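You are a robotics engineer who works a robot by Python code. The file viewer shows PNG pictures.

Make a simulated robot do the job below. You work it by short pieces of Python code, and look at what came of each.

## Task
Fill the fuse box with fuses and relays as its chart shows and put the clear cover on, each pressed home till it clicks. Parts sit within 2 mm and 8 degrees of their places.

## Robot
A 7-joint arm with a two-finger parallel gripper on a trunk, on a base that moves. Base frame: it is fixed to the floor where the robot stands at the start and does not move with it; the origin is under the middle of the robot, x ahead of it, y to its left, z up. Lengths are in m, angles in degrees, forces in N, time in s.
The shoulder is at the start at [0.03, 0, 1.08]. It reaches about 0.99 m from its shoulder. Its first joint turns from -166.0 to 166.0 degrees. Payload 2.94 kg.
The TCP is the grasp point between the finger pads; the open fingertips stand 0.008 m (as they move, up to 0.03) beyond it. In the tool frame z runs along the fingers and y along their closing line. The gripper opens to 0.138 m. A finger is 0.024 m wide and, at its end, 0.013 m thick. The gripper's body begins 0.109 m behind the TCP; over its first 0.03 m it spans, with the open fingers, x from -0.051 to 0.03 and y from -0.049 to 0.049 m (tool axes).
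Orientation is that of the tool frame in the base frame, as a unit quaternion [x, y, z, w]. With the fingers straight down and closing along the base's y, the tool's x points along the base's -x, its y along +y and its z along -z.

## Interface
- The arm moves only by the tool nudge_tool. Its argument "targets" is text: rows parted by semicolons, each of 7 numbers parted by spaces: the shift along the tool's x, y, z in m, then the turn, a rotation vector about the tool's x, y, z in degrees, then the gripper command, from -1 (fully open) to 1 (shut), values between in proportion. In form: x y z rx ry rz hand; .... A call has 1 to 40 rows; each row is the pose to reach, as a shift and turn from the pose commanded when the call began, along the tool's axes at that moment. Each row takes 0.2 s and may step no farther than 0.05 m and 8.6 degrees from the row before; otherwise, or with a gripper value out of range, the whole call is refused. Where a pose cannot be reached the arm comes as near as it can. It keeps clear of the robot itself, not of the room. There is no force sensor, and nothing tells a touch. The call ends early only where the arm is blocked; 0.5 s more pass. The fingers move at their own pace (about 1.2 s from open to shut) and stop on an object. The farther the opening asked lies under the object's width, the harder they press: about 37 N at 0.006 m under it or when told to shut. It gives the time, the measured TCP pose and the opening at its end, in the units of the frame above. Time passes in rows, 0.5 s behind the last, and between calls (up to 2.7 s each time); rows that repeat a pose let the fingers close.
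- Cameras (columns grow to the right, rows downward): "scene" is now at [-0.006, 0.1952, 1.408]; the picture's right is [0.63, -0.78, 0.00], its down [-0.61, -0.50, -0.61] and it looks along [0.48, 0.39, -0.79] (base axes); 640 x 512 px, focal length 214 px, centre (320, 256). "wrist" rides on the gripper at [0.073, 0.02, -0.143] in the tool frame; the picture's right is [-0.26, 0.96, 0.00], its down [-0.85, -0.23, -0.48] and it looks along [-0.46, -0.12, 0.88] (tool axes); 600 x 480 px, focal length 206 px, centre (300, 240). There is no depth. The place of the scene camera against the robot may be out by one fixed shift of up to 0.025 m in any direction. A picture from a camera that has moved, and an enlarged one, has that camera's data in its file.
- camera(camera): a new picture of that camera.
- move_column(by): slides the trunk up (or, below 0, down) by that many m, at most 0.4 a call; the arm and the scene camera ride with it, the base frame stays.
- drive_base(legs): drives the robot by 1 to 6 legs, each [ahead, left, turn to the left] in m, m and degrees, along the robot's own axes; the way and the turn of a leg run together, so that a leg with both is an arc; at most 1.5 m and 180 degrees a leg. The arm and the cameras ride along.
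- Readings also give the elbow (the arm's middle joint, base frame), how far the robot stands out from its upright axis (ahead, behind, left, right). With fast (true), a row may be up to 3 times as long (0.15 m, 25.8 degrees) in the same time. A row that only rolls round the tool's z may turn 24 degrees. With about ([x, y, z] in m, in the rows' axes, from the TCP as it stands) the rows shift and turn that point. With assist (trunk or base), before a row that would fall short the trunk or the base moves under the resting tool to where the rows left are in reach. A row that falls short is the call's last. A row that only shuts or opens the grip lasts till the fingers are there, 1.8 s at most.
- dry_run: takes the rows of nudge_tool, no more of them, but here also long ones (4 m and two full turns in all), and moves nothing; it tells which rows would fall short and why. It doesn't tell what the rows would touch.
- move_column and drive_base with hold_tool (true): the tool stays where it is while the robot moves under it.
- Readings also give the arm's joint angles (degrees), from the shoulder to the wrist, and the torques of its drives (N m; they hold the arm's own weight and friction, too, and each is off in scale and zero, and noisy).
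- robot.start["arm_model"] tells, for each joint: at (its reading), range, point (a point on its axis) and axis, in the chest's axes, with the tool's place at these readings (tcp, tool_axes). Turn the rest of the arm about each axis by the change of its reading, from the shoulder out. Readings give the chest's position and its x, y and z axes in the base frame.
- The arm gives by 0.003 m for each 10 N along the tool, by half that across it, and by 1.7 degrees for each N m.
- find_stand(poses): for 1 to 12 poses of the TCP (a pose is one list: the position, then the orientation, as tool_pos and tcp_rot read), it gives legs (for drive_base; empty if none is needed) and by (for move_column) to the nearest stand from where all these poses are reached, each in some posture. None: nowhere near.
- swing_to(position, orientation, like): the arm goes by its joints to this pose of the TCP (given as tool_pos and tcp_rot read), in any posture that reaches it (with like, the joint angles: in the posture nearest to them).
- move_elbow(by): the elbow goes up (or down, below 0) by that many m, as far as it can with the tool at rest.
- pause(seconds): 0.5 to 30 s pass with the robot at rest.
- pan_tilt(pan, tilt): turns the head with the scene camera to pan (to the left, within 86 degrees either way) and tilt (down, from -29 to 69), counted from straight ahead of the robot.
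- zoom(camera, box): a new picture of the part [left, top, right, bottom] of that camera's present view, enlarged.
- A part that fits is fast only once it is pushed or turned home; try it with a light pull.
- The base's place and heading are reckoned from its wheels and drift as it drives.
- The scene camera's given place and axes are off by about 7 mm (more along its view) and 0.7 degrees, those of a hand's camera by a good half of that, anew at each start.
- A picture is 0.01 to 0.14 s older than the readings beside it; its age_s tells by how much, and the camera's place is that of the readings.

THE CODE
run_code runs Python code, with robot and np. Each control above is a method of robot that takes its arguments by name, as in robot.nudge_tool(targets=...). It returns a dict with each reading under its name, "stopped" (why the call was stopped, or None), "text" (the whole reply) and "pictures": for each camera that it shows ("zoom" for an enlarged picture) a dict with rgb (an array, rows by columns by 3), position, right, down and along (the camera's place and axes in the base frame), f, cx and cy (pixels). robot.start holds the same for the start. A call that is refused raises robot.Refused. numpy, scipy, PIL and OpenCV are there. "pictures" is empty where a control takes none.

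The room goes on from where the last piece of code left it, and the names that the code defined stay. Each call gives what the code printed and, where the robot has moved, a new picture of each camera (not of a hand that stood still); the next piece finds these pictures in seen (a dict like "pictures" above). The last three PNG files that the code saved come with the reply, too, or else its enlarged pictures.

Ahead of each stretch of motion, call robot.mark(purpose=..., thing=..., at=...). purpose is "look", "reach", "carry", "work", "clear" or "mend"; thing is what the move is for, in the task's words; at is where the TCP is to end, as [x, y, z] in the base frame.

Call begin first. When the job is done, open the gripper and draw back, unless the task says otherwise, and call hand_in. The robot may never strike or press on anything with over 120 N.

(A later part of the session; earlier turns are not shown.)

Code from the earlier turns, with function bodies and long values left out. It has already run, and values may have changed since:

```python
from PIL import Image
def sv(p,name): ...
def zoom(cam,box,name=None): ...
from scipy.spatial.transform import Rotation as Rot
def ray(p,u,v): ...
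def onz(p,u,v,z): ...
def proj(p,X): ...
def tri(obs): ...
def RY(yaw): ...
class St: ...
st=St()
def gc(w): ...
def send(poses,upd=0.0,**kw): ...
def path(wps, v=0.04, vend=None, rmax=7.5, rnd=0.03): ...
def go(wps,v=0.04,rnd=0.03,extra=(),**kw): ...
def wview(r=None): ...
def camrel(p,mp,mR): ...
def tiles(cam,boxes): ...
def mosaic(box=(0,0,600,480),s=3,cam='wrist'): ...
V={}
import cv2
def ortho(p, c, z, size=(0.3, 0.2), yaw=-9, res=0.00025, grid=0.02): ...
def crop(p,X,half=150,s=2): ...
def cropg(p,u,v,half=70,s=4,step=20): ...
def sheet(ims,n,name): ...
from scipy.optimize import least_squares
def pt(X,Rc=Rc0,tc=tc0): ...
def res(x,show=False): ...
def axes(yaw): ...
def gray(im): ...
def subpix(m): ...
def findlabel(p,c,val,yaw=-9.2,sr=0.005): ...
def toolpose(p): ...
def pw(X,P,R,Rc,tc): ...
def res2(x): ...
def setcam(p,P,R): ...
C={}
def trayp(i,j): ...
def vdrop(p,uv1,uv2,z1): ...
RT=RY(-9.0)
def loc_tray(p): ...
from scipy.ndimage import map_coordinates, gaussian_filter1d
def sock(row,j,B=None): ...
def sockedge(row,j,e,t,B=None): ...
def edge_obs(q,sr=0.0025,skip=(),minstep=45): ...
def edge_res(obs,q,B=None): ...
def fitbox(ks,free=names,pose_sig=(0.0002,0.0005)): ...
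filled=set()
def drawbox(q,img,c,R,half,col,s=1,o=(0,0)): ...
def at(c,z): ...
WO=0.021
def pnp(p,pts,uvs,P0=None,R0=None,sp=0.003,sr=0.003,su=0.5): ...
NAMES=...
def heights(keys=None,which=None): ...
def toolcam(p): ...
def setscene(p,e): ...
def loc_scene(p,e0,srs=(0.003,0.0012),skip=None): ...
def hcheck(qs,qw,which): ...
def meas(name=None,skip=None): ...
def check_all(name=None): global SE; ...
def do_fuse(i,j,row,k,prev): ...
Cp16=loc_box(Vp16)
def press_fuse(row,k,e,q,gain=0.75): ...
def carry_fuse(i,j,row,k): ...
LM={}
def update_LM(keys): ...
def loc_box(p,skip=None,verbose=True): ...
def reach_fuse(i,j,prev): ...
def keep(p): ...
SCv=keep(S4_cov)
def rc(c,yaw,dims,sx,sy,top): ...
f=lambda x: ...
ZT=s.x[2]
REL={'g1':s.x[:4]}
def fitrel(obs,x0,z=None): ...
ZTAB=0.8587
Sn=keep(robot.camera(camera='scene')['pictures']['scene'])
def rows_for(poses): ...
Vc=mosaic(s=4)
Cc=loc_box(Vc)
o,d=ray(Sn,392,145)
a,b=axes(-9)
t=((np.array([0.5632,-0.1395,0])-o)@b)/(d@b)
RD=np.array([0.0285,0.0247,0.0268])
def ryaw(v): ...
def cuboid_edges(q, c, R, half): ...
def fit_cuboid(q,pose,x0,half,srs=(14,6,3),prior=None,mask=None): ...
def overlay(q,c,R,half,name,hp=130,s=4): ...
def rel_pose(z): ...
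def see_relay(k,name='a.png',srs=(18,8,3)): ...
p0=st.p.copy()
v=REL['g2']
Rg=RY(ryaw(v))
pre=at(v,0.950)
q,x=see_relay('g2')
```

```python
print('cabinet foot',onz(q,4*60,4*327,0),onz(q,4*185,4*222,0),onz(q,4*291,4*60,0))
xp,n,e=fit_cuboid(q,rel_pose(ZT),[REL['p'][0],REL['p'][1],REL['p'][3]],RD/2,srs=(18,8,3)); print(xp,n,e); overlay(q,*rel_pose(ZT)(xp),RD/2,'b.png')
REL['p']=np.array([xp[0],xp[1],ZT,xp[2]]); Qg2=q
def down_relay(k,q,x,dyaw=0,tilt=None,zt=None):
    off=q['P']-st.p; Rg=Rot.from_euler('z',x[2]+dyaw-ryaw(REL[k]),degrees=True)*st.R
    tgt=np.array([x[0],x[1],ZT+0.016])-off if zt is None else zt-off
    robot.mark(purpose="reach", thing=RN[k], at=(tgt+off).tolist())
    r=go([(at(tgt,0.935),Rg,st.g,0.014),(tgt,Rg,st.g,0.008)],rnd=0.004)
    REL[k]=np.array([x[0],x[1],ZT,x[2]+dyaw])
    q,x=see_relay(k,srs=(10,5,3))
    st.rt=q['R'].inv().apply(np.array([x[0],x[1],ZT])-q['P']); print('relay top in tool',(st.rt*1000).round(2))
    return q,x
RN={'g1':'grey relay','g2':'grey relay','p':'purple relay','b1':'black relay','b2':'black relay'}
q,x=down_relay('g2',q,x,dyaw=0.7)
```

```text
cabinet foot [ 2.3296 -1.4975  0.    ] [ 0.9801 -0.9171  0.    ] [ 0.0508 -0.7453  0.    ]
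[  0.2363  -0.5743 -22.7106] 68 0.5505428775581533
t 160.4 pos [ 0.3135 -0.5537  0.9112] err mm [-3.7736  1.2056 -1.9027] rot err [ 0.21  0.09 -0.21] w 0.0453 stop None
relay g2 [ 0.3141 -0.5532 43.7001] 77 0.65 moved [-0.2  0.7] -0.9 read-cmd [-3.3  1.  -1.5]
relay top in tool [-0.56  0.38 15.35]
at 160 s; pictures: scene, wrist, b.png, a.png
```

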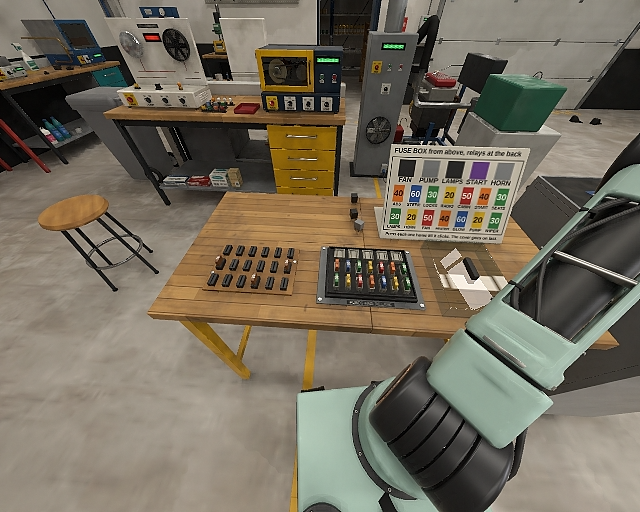

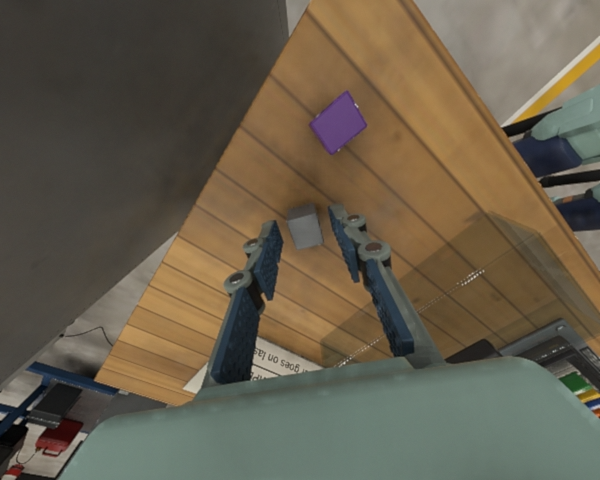

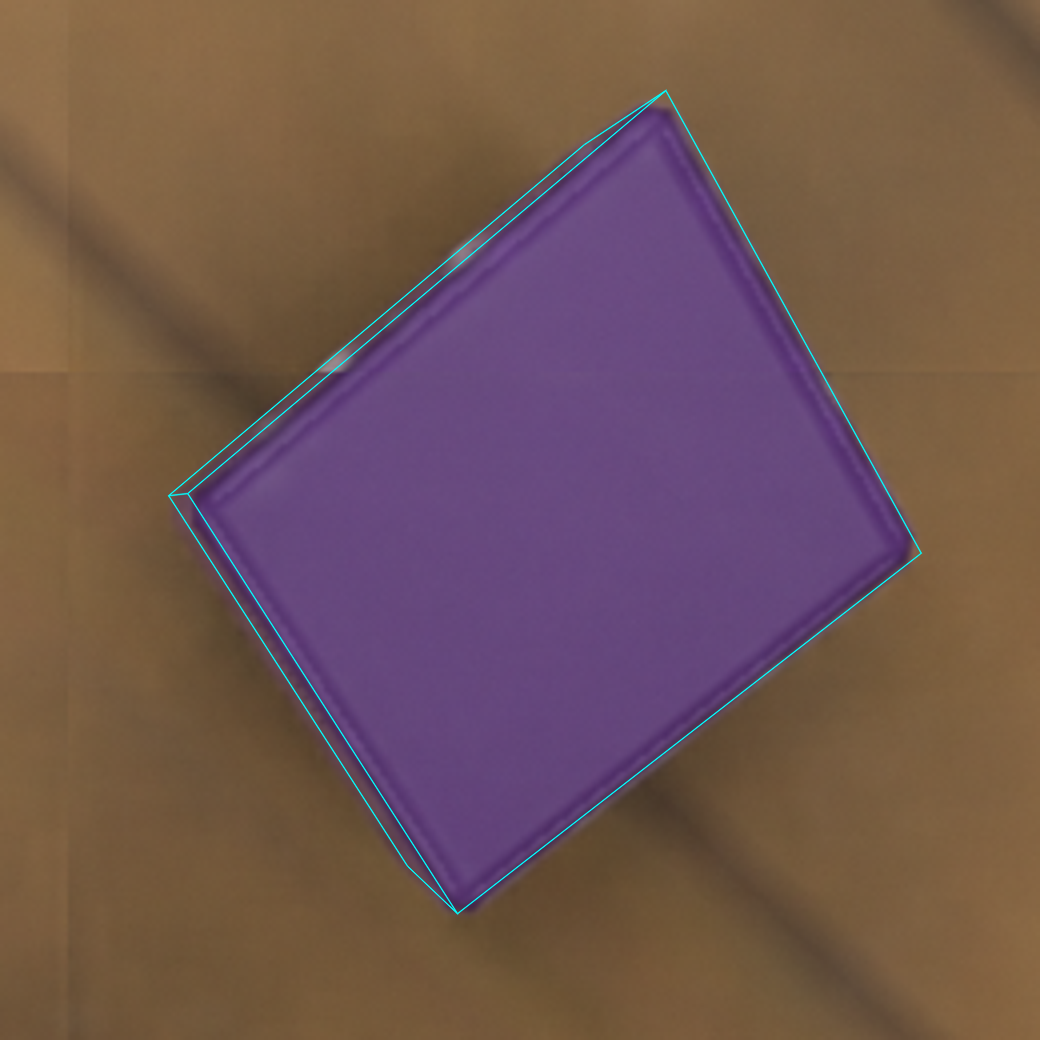

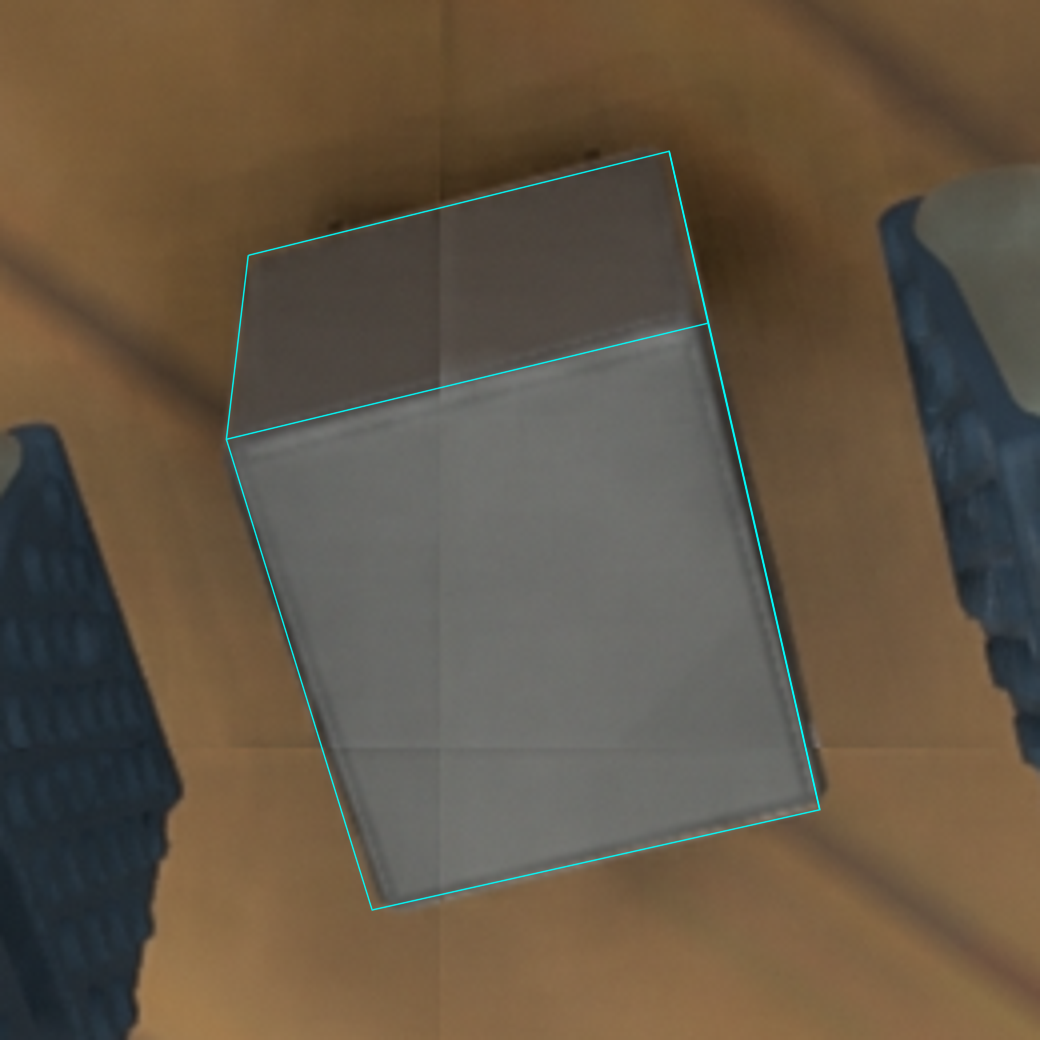

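```python
update_LM([n for n in C if n[0] in 'hp' and n[1:3] in('14','15','16','00','01','02','03','04','05','06')]); print(len(LM))
def carry_relay(k,j,zc,via=(),Rt=None,bias=np.array([0.0009,-0.0003,0.0003])):
    Rt=Rt or RT; rt=st.rt.copy(); rt[1]=0
    hov=at(sock(2,j),0.8962+0.0376+0.0025)-Rt.apply(rt)+bias; p0=st.p.copy(); R0=st.R
    robot.mark(purpose="carry", thing=RN[k], at=hov.tolist())
    st.g=0.012
    pp=path([(p0+[0,0,0.02],R0,0.012,0.02),(at(p0,zc),R0,0.012,0.04)]+list(via)+[(at(hov,zc),Rt,0.012,0.042),(hov+[0,0,0.015],Rt,0.012,0.02),(hov,Rt,0.012,0.006)],rnd=0.025)
    r=send([(p0,R0,0.012)]+pp)
    assert r['stopped'] is None and 0.021<r['gripper_width']<0.027
    st.tq0=r['joint torques']
    return hover_relay(j)
def hover_relay(j,tilt=0):
    p=mosaic(s=4); q=loc_box(p,skip=filled|{(2,j)}); V['r2%d'%j]=p; C['r2%d'%j]=q
    return q
q=carry_relay('g2',4,1.005)
c0=q['P']+q['R'].apply([st.rt[0],0,st.rt[2]+RD[2]/2]); overlay(q,c0,q['R'],RD/2,'a.png')
print((c0-sock(2,4))*1000)
sb=zoom('scene',[330,225,436,310],'c.png')
```

```text
10
t 165.2 pos [ 0.4401 -0.1483  0.9518] err mm [-2.2196 -0.2474 -0.1477] rot err [ 0.24  0.1  -0.06] w 0.0252 stop None
box loc n 24 8 med 0.057 P [ 0.4416 -0.1483  0.9507] P-cmd [-0.74 -0.2  -1.23] P-read [ 1.14 -0.3  -0.45] rot-cmd [ 0.23  0.09 -0.09]
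[ 0.1214 -0.3894 25.7892]
at 165 s; pictures: scene, wrist, a.png, c.png
```

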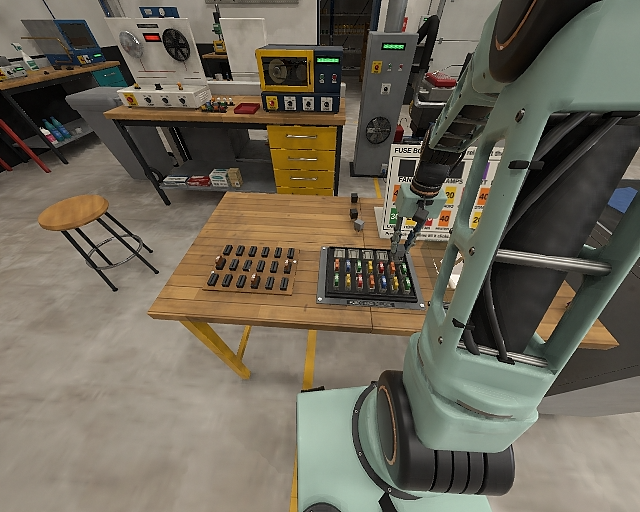

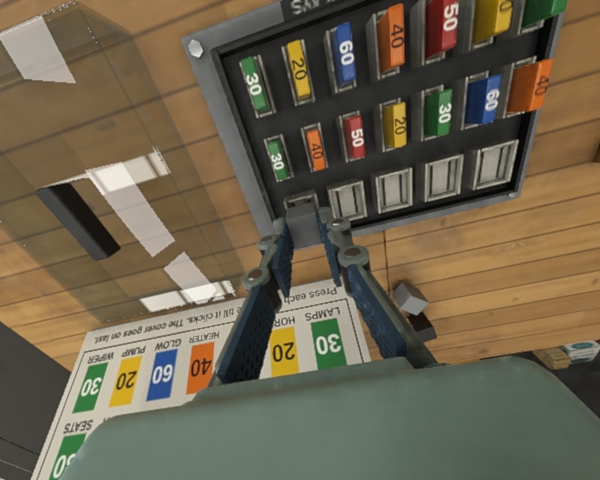

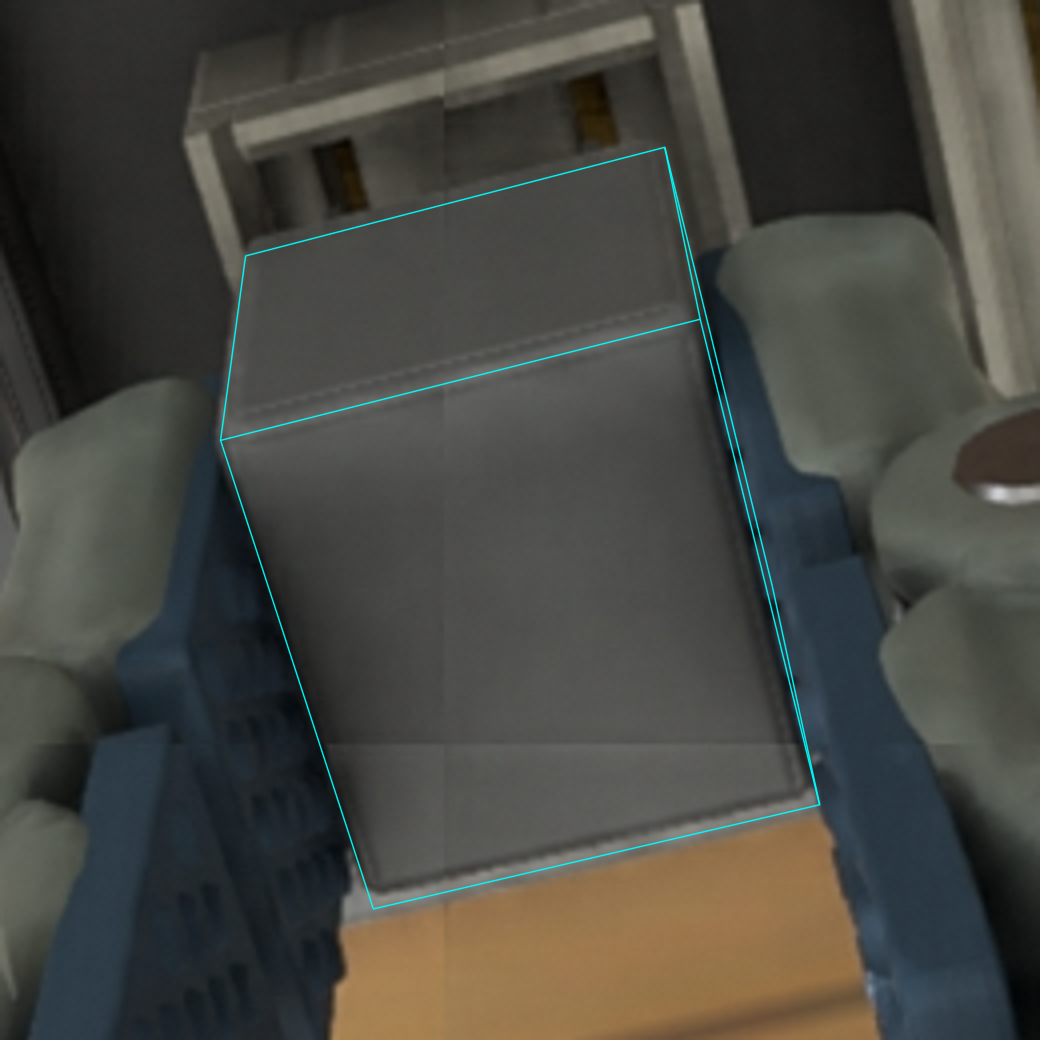

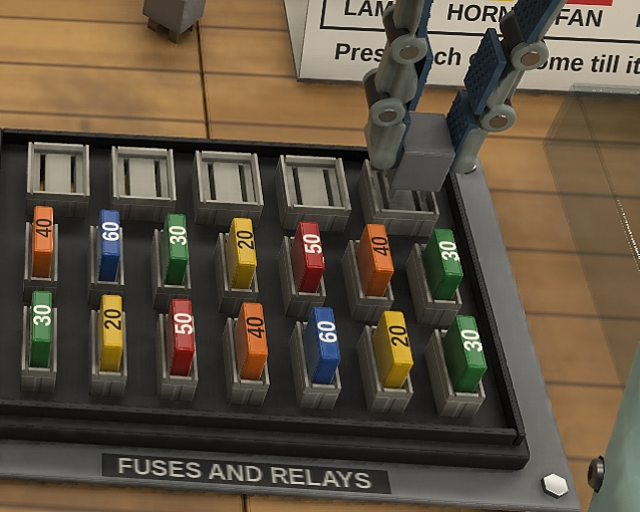

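```python
c=st.p+[0.0003,0.0003,0]; zo=-0.0008
robot.mark(purpose="work", thing="grey relay into HORN socket", at=at(c,0.9335).tolist())
r=send([(at(c,z-zo),RT,0.012) for z in (0.947,0.942,0.935,0.928,0.922)])
q=meas('q24',skip=filled|{(2,4)}); print(st.tq0)
c0=q['P']+q['R'].apply([st.rt[0],0,st.rt[2]+RD[2]/2]); overlay(q,c0,q['R'],RD/2,'a.png'); print('bottom over floor',(c0[2]-RD[2]/2-0.8912)*1000)
sb=zoom('scene',[330,225,436,310],'c.png')
```

```text
t 166.5 pos [ 0.4417 -0.1475  0.9342] err mm [-0.9196  0.2526 11.4   ] rot err [ 0.11 -0.12  0.05] w 0.0252 stop None
box loc n 23 6 med 0.064 P [ 0.4424 -0.148   0.9332] P-cmd [-0.21 -0.22 10.4 ] P-read [ 0.83 -0.38 -1.08] rot-cmd [ 0.14 -0.2   0.05]
   tq [0.09, -3.63, -0.8, -0.38, -0.21, -0.67, 0.08]
[-0.63, -14.0, -1.19, -6.71, -0.04, -0.11, 0.0]
bottom over floor -0.14138315410705538
at 167 s; pictures: scene, wrist, a.png, c.png
```

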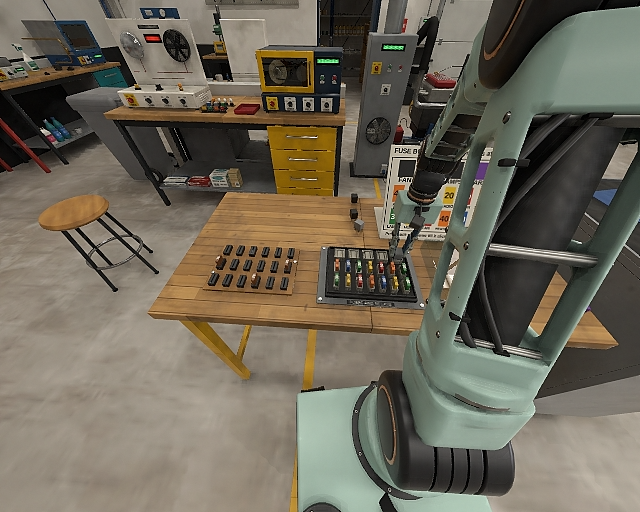

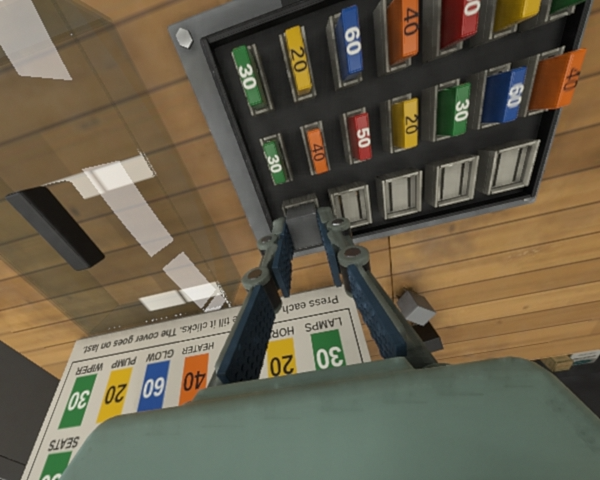

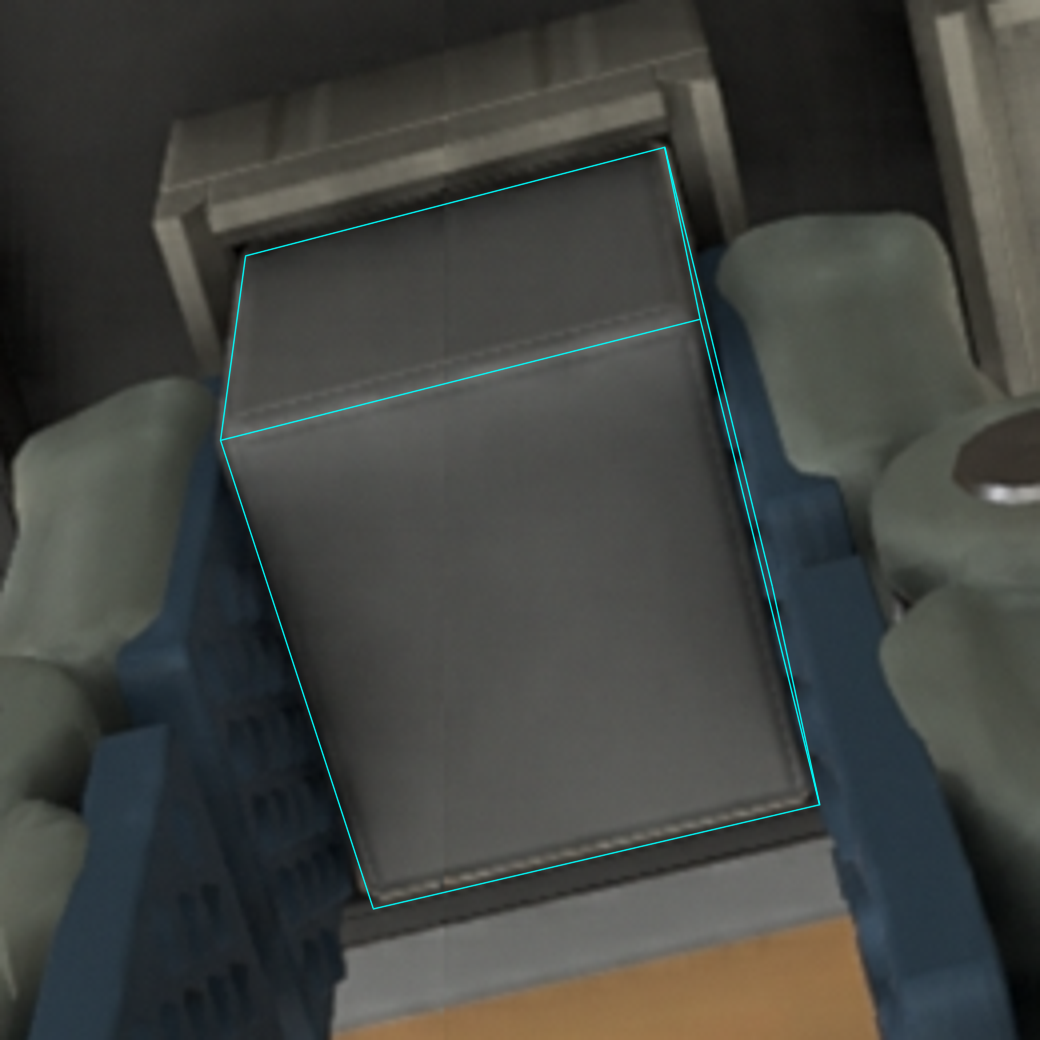

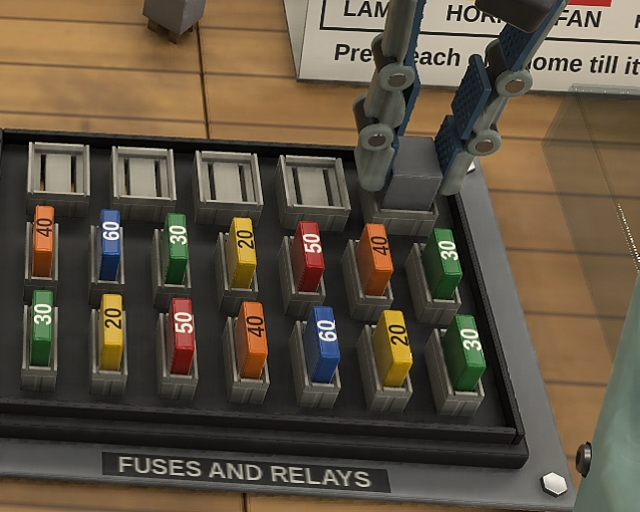

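```python
r=send([(at(c,0.9185),RT,0.012)]); q=meas('q24',skip=filled|{(2,4)}); zs=q['P'][2]
r=send([(at(c,0.929),RT,0.012),(at(c,zs+0.0017-zo),RT,0.012)]); q=meas('p24',skip=filled|{(2,4)}); print('rise',(q['P'][2]-zs)*1000)
```

```text
t 167.0 pos [ 0.4416 -0.1474  0.9341] err mm [-1.0196  0.3526 15.6   ] rot err [ 0.1  -0.24  0.05] w 0.0252 stop None
box loc n 23 6 med 0.061 P [ 0.4423 -0.1479  0.9332] P-cmd [-0.28 -0.19 14.65] P-read [ 0.84 -0.46 -1.05] rot-cmd [ 0.1  -0.28  0.04]
   tq [0.08, 1.9, -0.54, 2.13, -0.11, -1.1, 0.04]
t 167.7 pos [ 0.4418 -0.1474  0.9342] err mm [-0.8196  0.3526 -1.4524] rot err [ 0.23 -0.02  0.05] w 0.0252 stop None
box loc n 23 6 med 0.051 P [ 0.4425 -0.1479  0.9332] P-cmd [-0.12 -0.2  -2.48] P-read [ 0.84 -0.51 -1.09] rot-cmd [ 0.13 -0.1   0.03]
   tq [0.25, -14.1, -1.31, -6.32, -0.1, 0.59, 0.0]
rise 0.022108355749783648
at 168 s; pictures: scene, wrist, 1284_zoom.png, 1285_zoom.png, 1286_zoom.png
```

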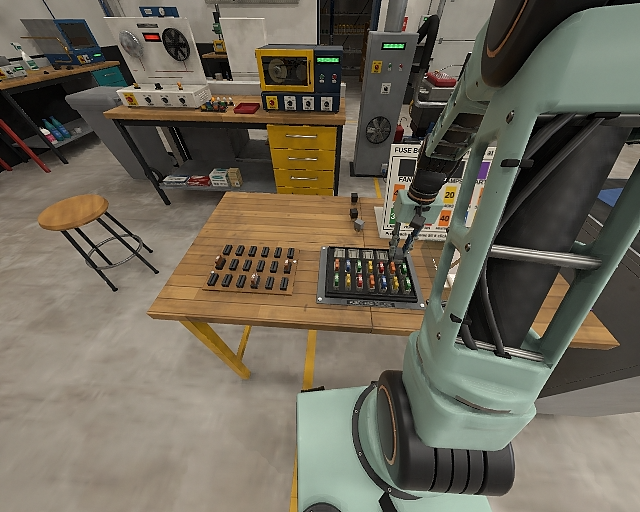

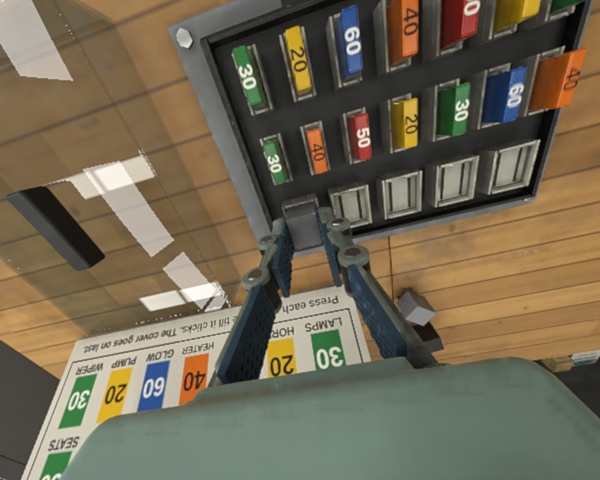

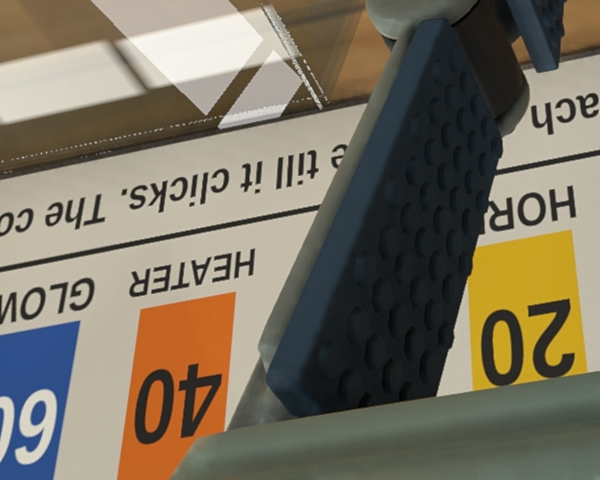

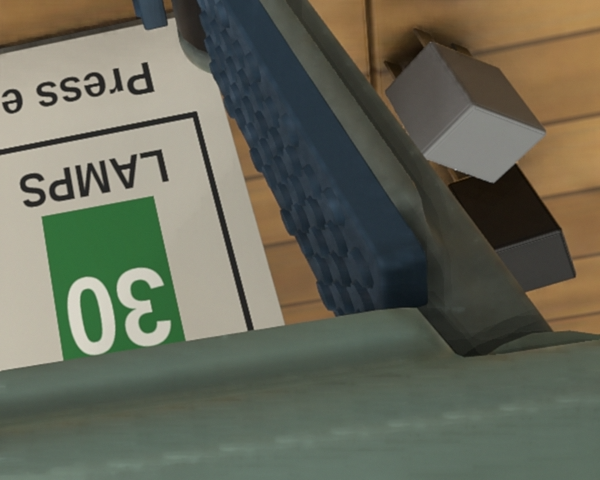

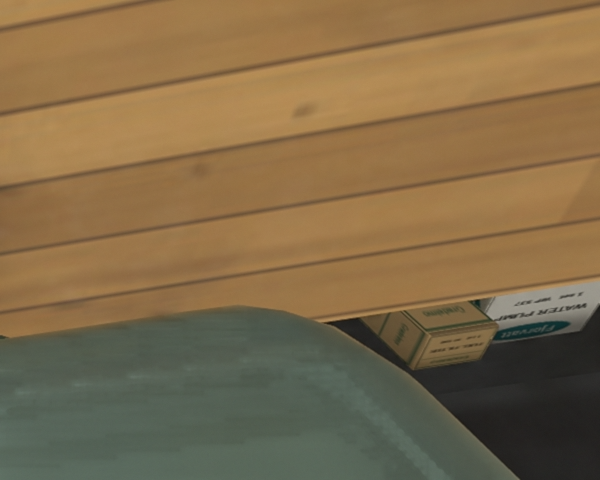

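```python
filled.add((2,4)); WR=0.0315
def reach_relay(k,prev,zc,off,Rg=None,via=(),w=0.046):
    p0=st.p.copy(); v=REL[k]; Rg=Rg or RY(ryaw(v)); pre=at(v,0.946)-off; R0=st.R
    robot.mark(purpose="clear", thing=prev, at=at(p0,0.958).tolist())
    send([(p0,R0,WR)])
    robot.mark(purpose="reach", thing=RN[k], at=(pre+off).tolist())
    r=go([(at(p0,0.958),R0,WR,0.02),(at(p0,zc),R0,WR+0.004,0.04)]+list(via)+[(at(pre,zc),Rg,w,0.047),(pre+[0,0,0.012],Rg,w,0.02),(pre,Rg,w,0.007)],rnd=0.025)
    assert r['stopped'] is None
    return see_relay(k,'b.png')
q,x=reach_relay('p',"grey relay",0.995,np.array([-0.003,0.001,-0.001]))
assert np.linalg.norm(x[:2]-REL['p'][:2])<0.004
q,x=down_relay('p',q,x)
```

```text
t 168.2 pos [ 0.4402 -0.1478  0.9354] err mm [-2.4196 -0.0474 -0.2524] rot err [ 0.22 -0.13 -0.52] w 0.0323 stop None
t 172.0 pos [ 0.2347 -0.5755  0.9459] err mm [-4.6432 -0.1716 -1.1   ] rot err [ 0.    0.   -0.36] w 0.046 stop None
relay p [  0.2361  -0.5743 -22.0758] 81 0.42 moved [-0.3  0.1] 0.6 read-cmd [-4.5  0.8 -0.7]
t 173.2 pos [ 0.2366 -0.5742  0.911 ] err mm [-3.9206  0.8389 -1.9935] rot err [ 0.13  0.09 -0.52] w 0.046 stop None
relay p [  0.2366  -0.574  -22.162 ] 81 0.7 moved [0.5 0.3] -0.1 read-cmd [-3.5  1.3 -1.3]
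relay top in tool [ 0.27 -0.39 15.46]
at 173 s; pictures: scene, wrist, b.png, a.png
```

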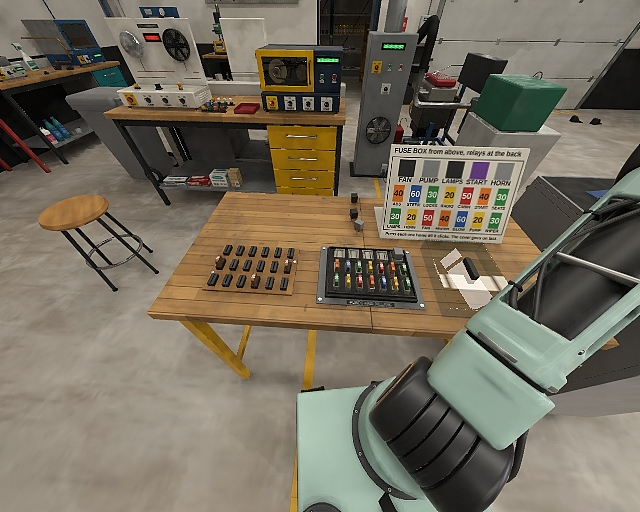

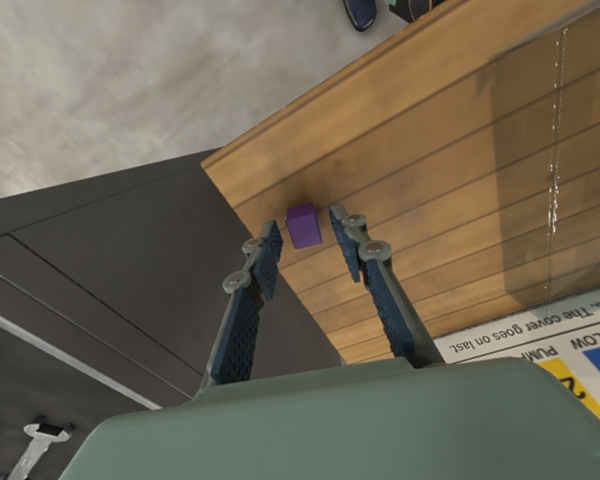

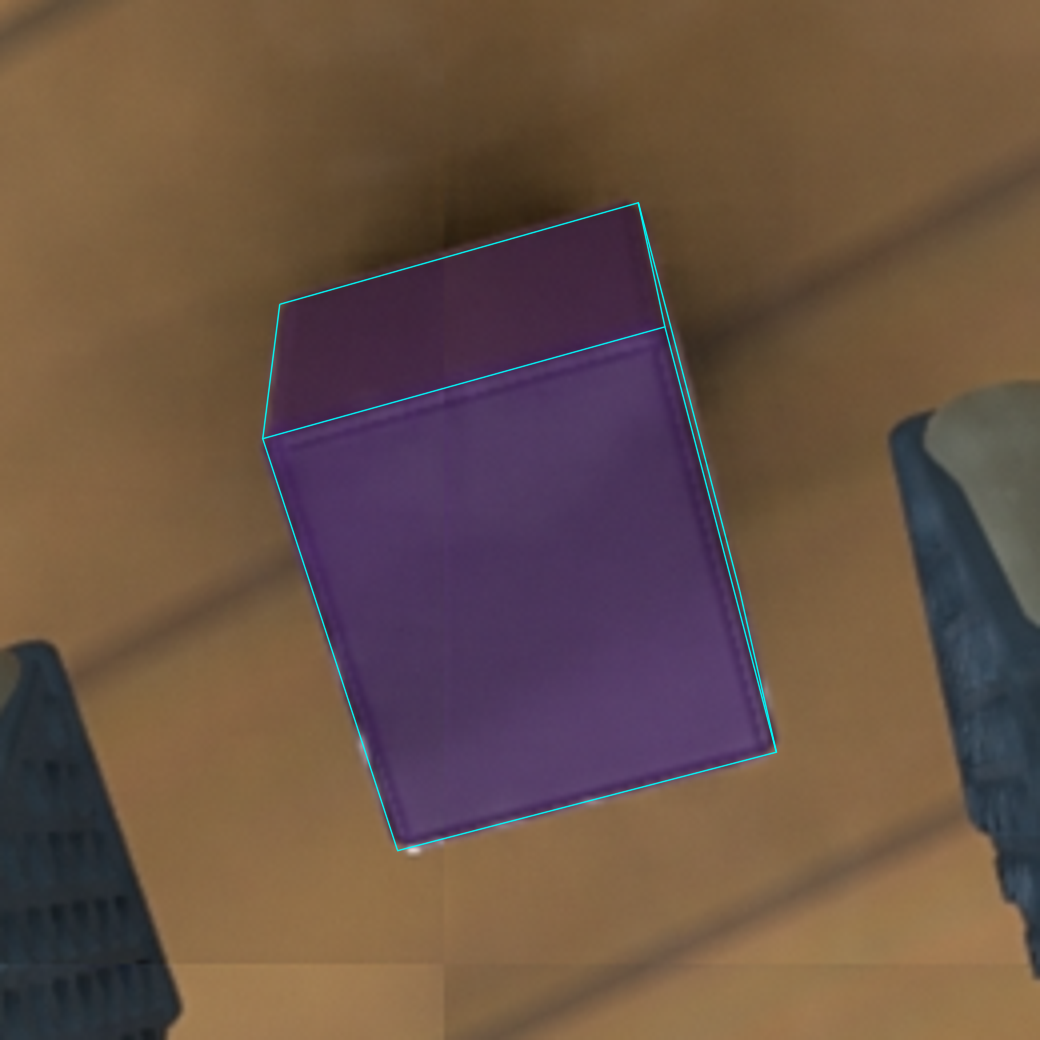

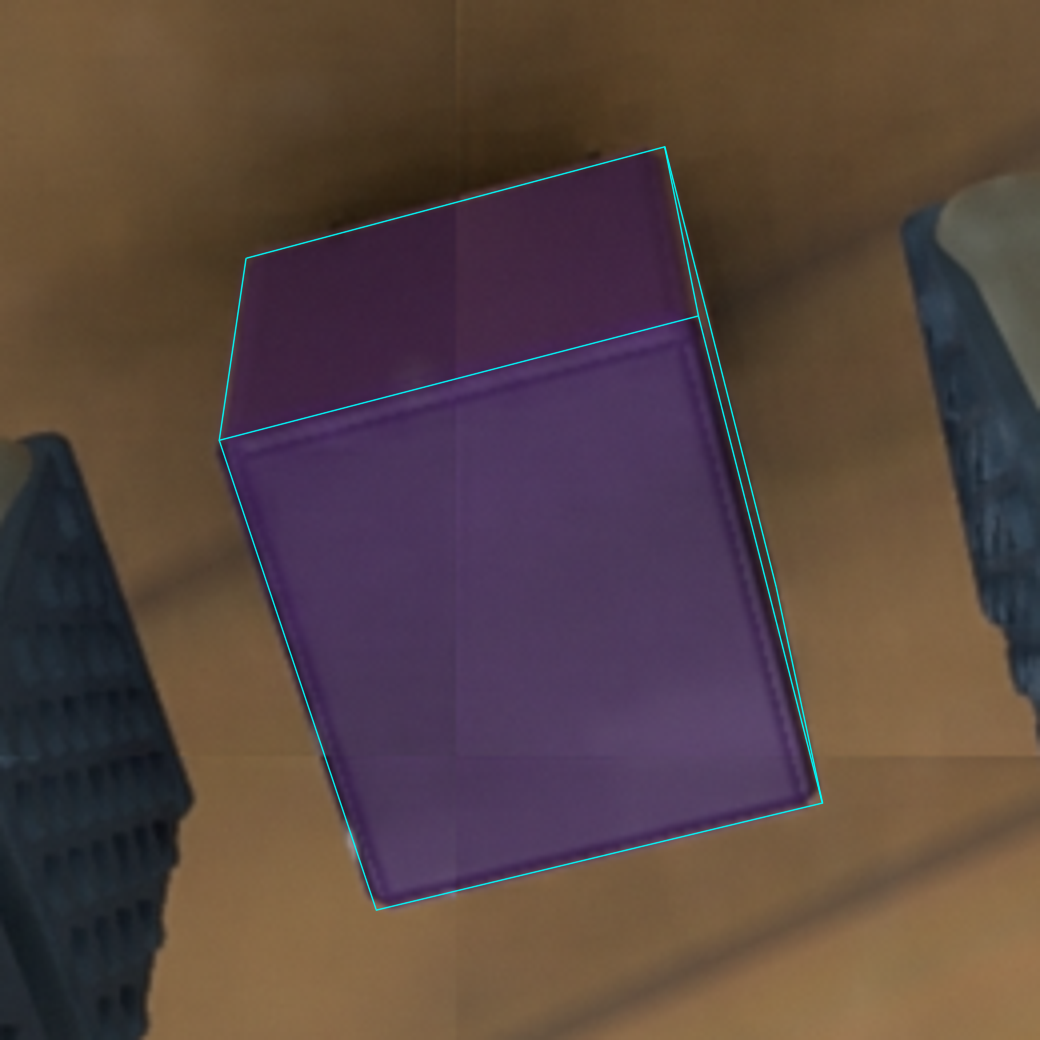

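```python
def inhand(q,j,Rrel=Rot.identity()):
    # Rrel: relay axes in the tool frame
    pose=lambda x:(q['P']+q['R'].apply(np.array([st.rt[0]+x[0],x[1],st.rt[2]])+Rrel.apply([0,0,RD[2]/2])),q['R']*Rrel)
    x,n,e=fit_cuboid(q,pose,[0,0],RD/2,srs=(7,4),prior=np.array([0.002,0.0001]))
    c0,R=pose(x); overlay(q,c0,R,RD/2,'a.png')
    tip=c0+R.apply([0,0,RD[2]/2+0.008]); e_=sock(2,j)-tip; e_[2]=0
    st.rb=q['R'].inv().apply(c0+R.apply([0,0,RD[2]/2])-q['P'])
    print('in hand shift',(x*1000).round(2),n,round(e,2),'to correct',(e_*1000).round(2),'relay axes',(R*RT.inv()).as_rotvec(degrees=True).round(2))
    return e_
def press_relay(k,j,e,q,gain=0.8):
    zo=np.clip(q['P'][2]-st.p[2],-0.001,0.001); c=st.p+gain*e; R=st.R
    zseat=0.8911-q['R'].apply(st.rb)[2]
    robot.mark(purpose="work", thing="%s into %s socket"%(RN[k],NAMES[2][j]), at=at(c,zseat).tolist())
    r=send([(at(c,zseat+d-zo),R,0.012) for d in (0.0135,0.0085,0.0015,-0.0055,-0.012)])
    q=meas('q2%d'%j,skip=filled|{(2,j)}); zs=q['P'][2]; over=((q['P']+q['R'].apply(st.rb))[2]-0.8911)*1000; print('over seat',round(over,2))
    assert r['stopped'] is None and abs(over)<1.3
    r=send([(at(c,zs-0.004),R,0.012),(at(c,zs+0.0016-zo),R,0.012)]); q=meas('p2%d'%j,skip=filled|{(2,j)}); rise=(q['P'][2]-zs)*1000; print('rise',round(rise,2),st.tq0)
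    filled.add((2,j)); assert rise<0.6
    return q
q=carry_relay('p',3,1.005); e=inhand(q,3)
sb=zoom('scene',[330,225,436,310],'c.png')
```

```text
t 178.4 pos [ 0.4493 -0.1055  0.9524] err mm [-0.7236 -0.7868  0.3444] rot err [ 0.01  0.11 -0.29] w 0.0248 stop None
box loc n 17 8 med 0.04 P [ 0.4504 -0.1058  0.9512] P-cmd [ 0.36 -1.11 -0.9 ] P-read [ 0.96 -0.83 -1.15] rot-cmd [-0.08  0.19 -0.25]
in hand shift [-0.19 -0.12] 80 0.56 to correct [-1.27  1.63  0.  ] relay axes [-0.08  0.19 -0.25]
at 178 s; pictures: scene, wrist, a.png, c.png
```

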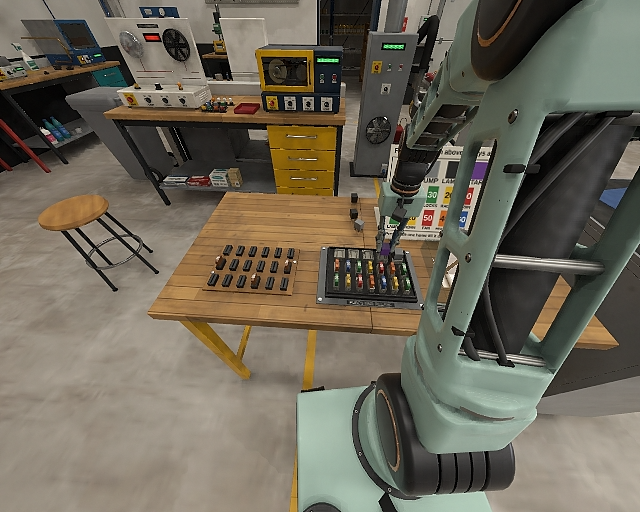

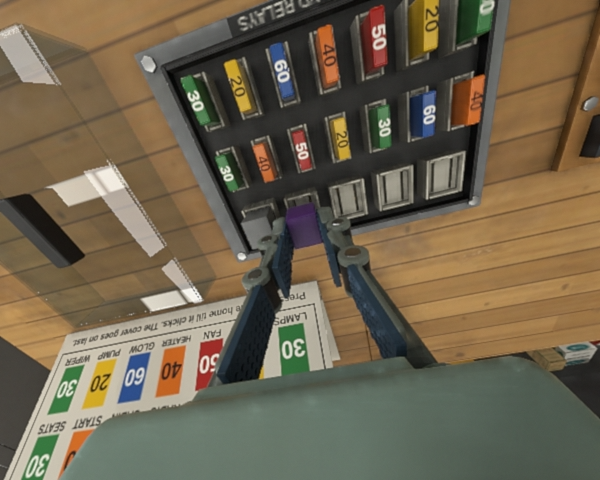

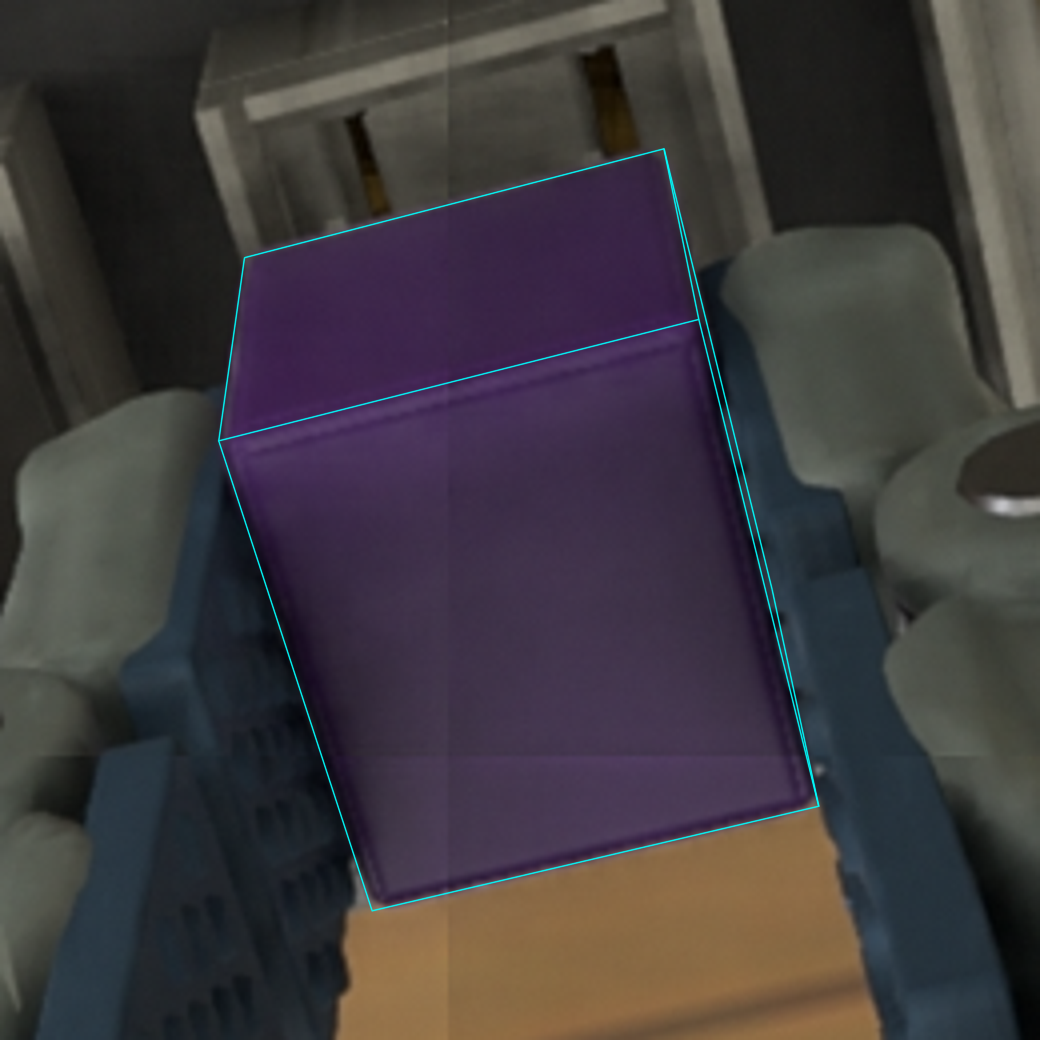

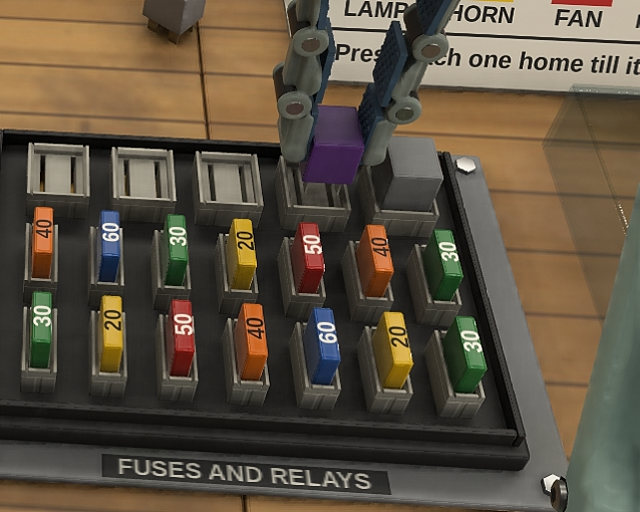

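```python
def press_relay(k,j,e,q,gain=0.8,Rrel=Rot.identity()):
    zseat=0.8911-q['R'].apply(st.rb)[2]
    robot.mark(purpose="work", thing="%s into %s socket"%(RN[k],NAMES[2][j]), at=at(st.p+e,zseat).tolist())
    if np.linalg.norm(e)>0.0011:
        send([(st.p+0.9*e-[0,0,0.002],st.R,0.012),(st.p+0.9*e-[0,0,0.0035],st.R,0.012)])
        q=hover_relay(j); e=inhand(q,j,Rrel); assert np.linalg.norm(e)<0.0013
    zo=np.clip(q['P'][2]-st.p[2],-0.001,0.001); c=st.p+gain*e; R=st.R
    r=send([(at(c,zseat+d-zo),R,0.012) for d in (0.0135,0.0085,0.0015,-0.0055,-0.012) if zseat+d-zo<st.p[2]-0.002])
    q=meas('q2%d'%j,skip=filled|{(2,j)}); zs=q['P'][2]; over=((q['P']+q['R'].apply(st.rb))[2]-0.8911)*1000; print('over seat',round(over,2))
    assert r['stopped'] is None and abs(over)<1.3
    r=send([(at(c,zs-0.004),R,0.012),(at(c,zs+0.0016-zo),R,0.012)]); q=meas('p2%d'%j,skip=filled|{(2,j)}); rise=(q['P'][2]-zs)*1000; print('rise',round(rise,2),st.tq0)
    filled.add((2,j)); assert rise<0.6
    return q
q=press_relay('p',3,e,q)
sb=zoom('scene',[330,225,436,310],'c.png')
```

```text
t 179.1 pos [ 0.448  -0.104   0.9501] err mm [-0.8835 -0.7577  1.5444] rot err [ 0.01  0.11 -0.29] w 0.0248 stop None
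box loc n 16 9 med 0.037 P [ 0.4488 -0.1044  0.9484] P-cmd [-0.06 -1.13 -0.16] P-read [ 0.77 -0.61 -1.32] rot-cmd [-0.08  0.2  -0.27]
in hand shift [-0.11 -0.17] 81 0.87 to correct [0.4  0.21 0.  ] relay axes [-0.08  0.2  -0.27]
t 180.1 pos [ 0.4483 -0.1041  0.9342] err mm [-0.9044 -1.0276 12.6876] rot err [-0.01 -0.11 -0.06] w 0.0248 stop None
box loc n 16 6 med 0.046 P [ 0.4492 -0.1043  0.9333] P-cmd [ 0.02 -1.18 11.8 ] P-read [ 0.71 -0.33 -0.3 ] rot-cmd [-0.03 -0.1  -0.08]
   tq [0.23, -2.42, -0.25, 0.6, 0.03, -0.69, -0.02]
over seat -0.05
t 180.8 pos [ 0.4484 -0.104   0.9343] err mm [-0.8044 -0.9276 -0.7666] rot err [-0.11  0.12 -0.06] w 0.0248 stop None
box loc n 17 6 med 0.043 P [ 0.4494 -0.1042  0.9334] P-cmd [ 0.15 -1.13 -1.69] P-read [ 1.13 -0.5  -0.77] rot-cmd [-0.09  0.07 -0.11]
   tq [-1.46, -13.42, -0.41, -7.1, 0.27, 0.26, 0.1]
rise 0.06 [0.09, -13.62, -1.22, -7.09, 0.04, 0.01, -0.05]
at 181 s; pictures: scene, wrist, a.png, c.png
```

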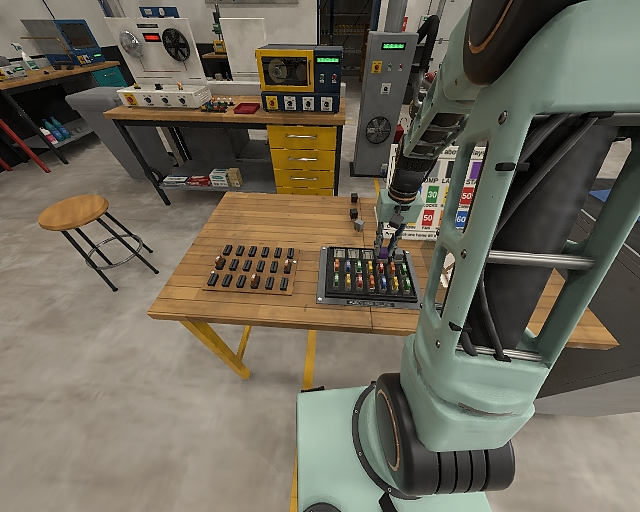

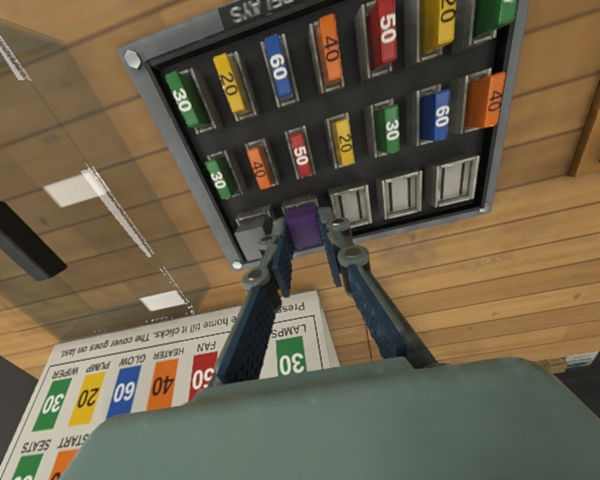

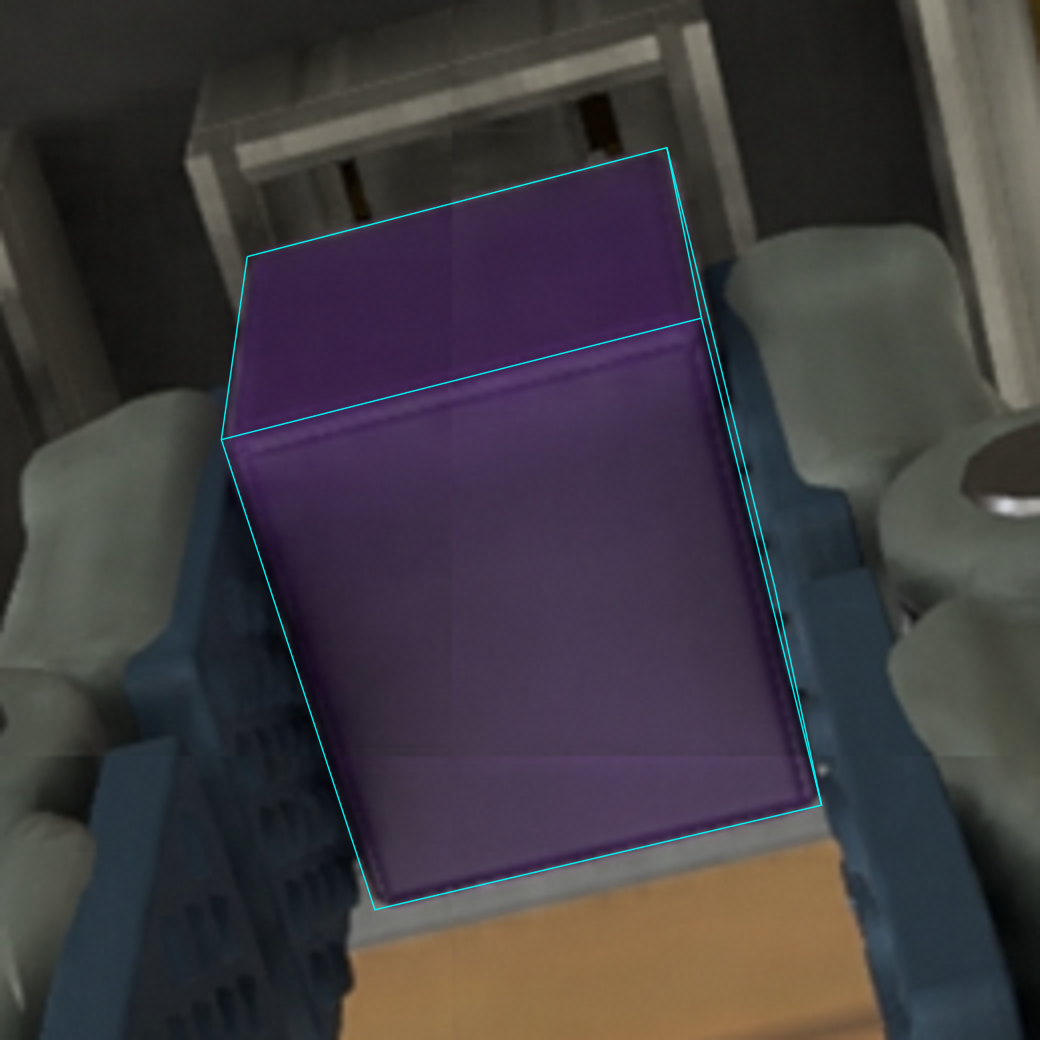

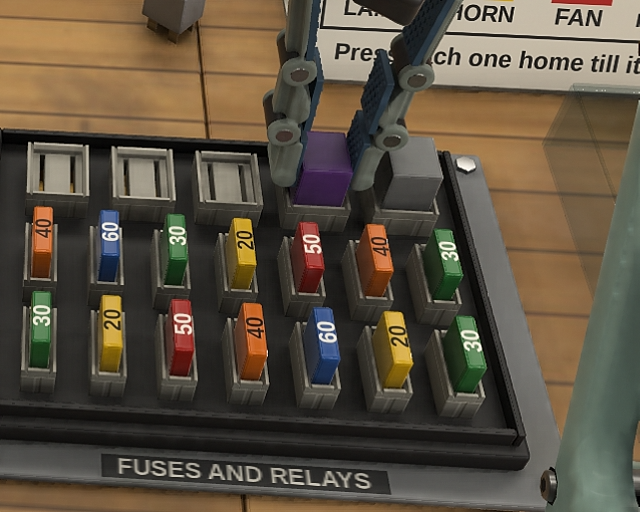

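```python
a,b=axes(-9)
def tab(x,y,z): return at(a*x+b*y,z)
q,x=reach_relay('b1',"purple relay",0.98,np.array([0.0,0.0,-0.0005]),via=[(tab(0.56,0.04,0.98),RY(-2),0.044,0.04)])
assert np.linalg.norm(x[:2]-REL['b1'][:2])<0.004
xb,n,e=fit_cuboid(q,rel_pose(ZT),[REL['b2'][0],REL['b2'][1],REL['b2'][3]],RD/2,srs=(18,8,3)); print('b2',xb,n,e); overlay(q,*rel_pose(ZT)(xb),RD/2,'c.png')
xg,n,e=fit_cuboid(q,rel_pose(ZT),[REL['g1'][0],REL['g1'][1],REL['g1'][3]],RD/2,srs=(14,8,3)); print('g1',xg,n,e)
```

```text
t 181.4 pos [ 0.4477 -0.1033  0.9355] err mm [-1.5044 -0.2276  0.4334] rot err [-0.11  0.12 -0.06] w 0.0316 stop None
t 184.2 pos [ 0.6795 -0.0629  0.9461] err mm [-1.331  -0.5409 -0.4   ] rot err [-0.23 -0.01 -0.36] w 0.0462 stop None
relay b1 [ 0.6801 -0.0616  4.1397] 81 0.31 moved [-0.7  0.8] -0.2 read-cmd [-0.8 -0.8 -0.4]
b2 [ 0.787  -0.0849 -6.0776] 60 0.25485292420764016
g1 [ 0.6136 -0.0684 39.8088] 57 0.6398511003871638
at 184 s; pictures: scene, wrist, b.png, c.png
```

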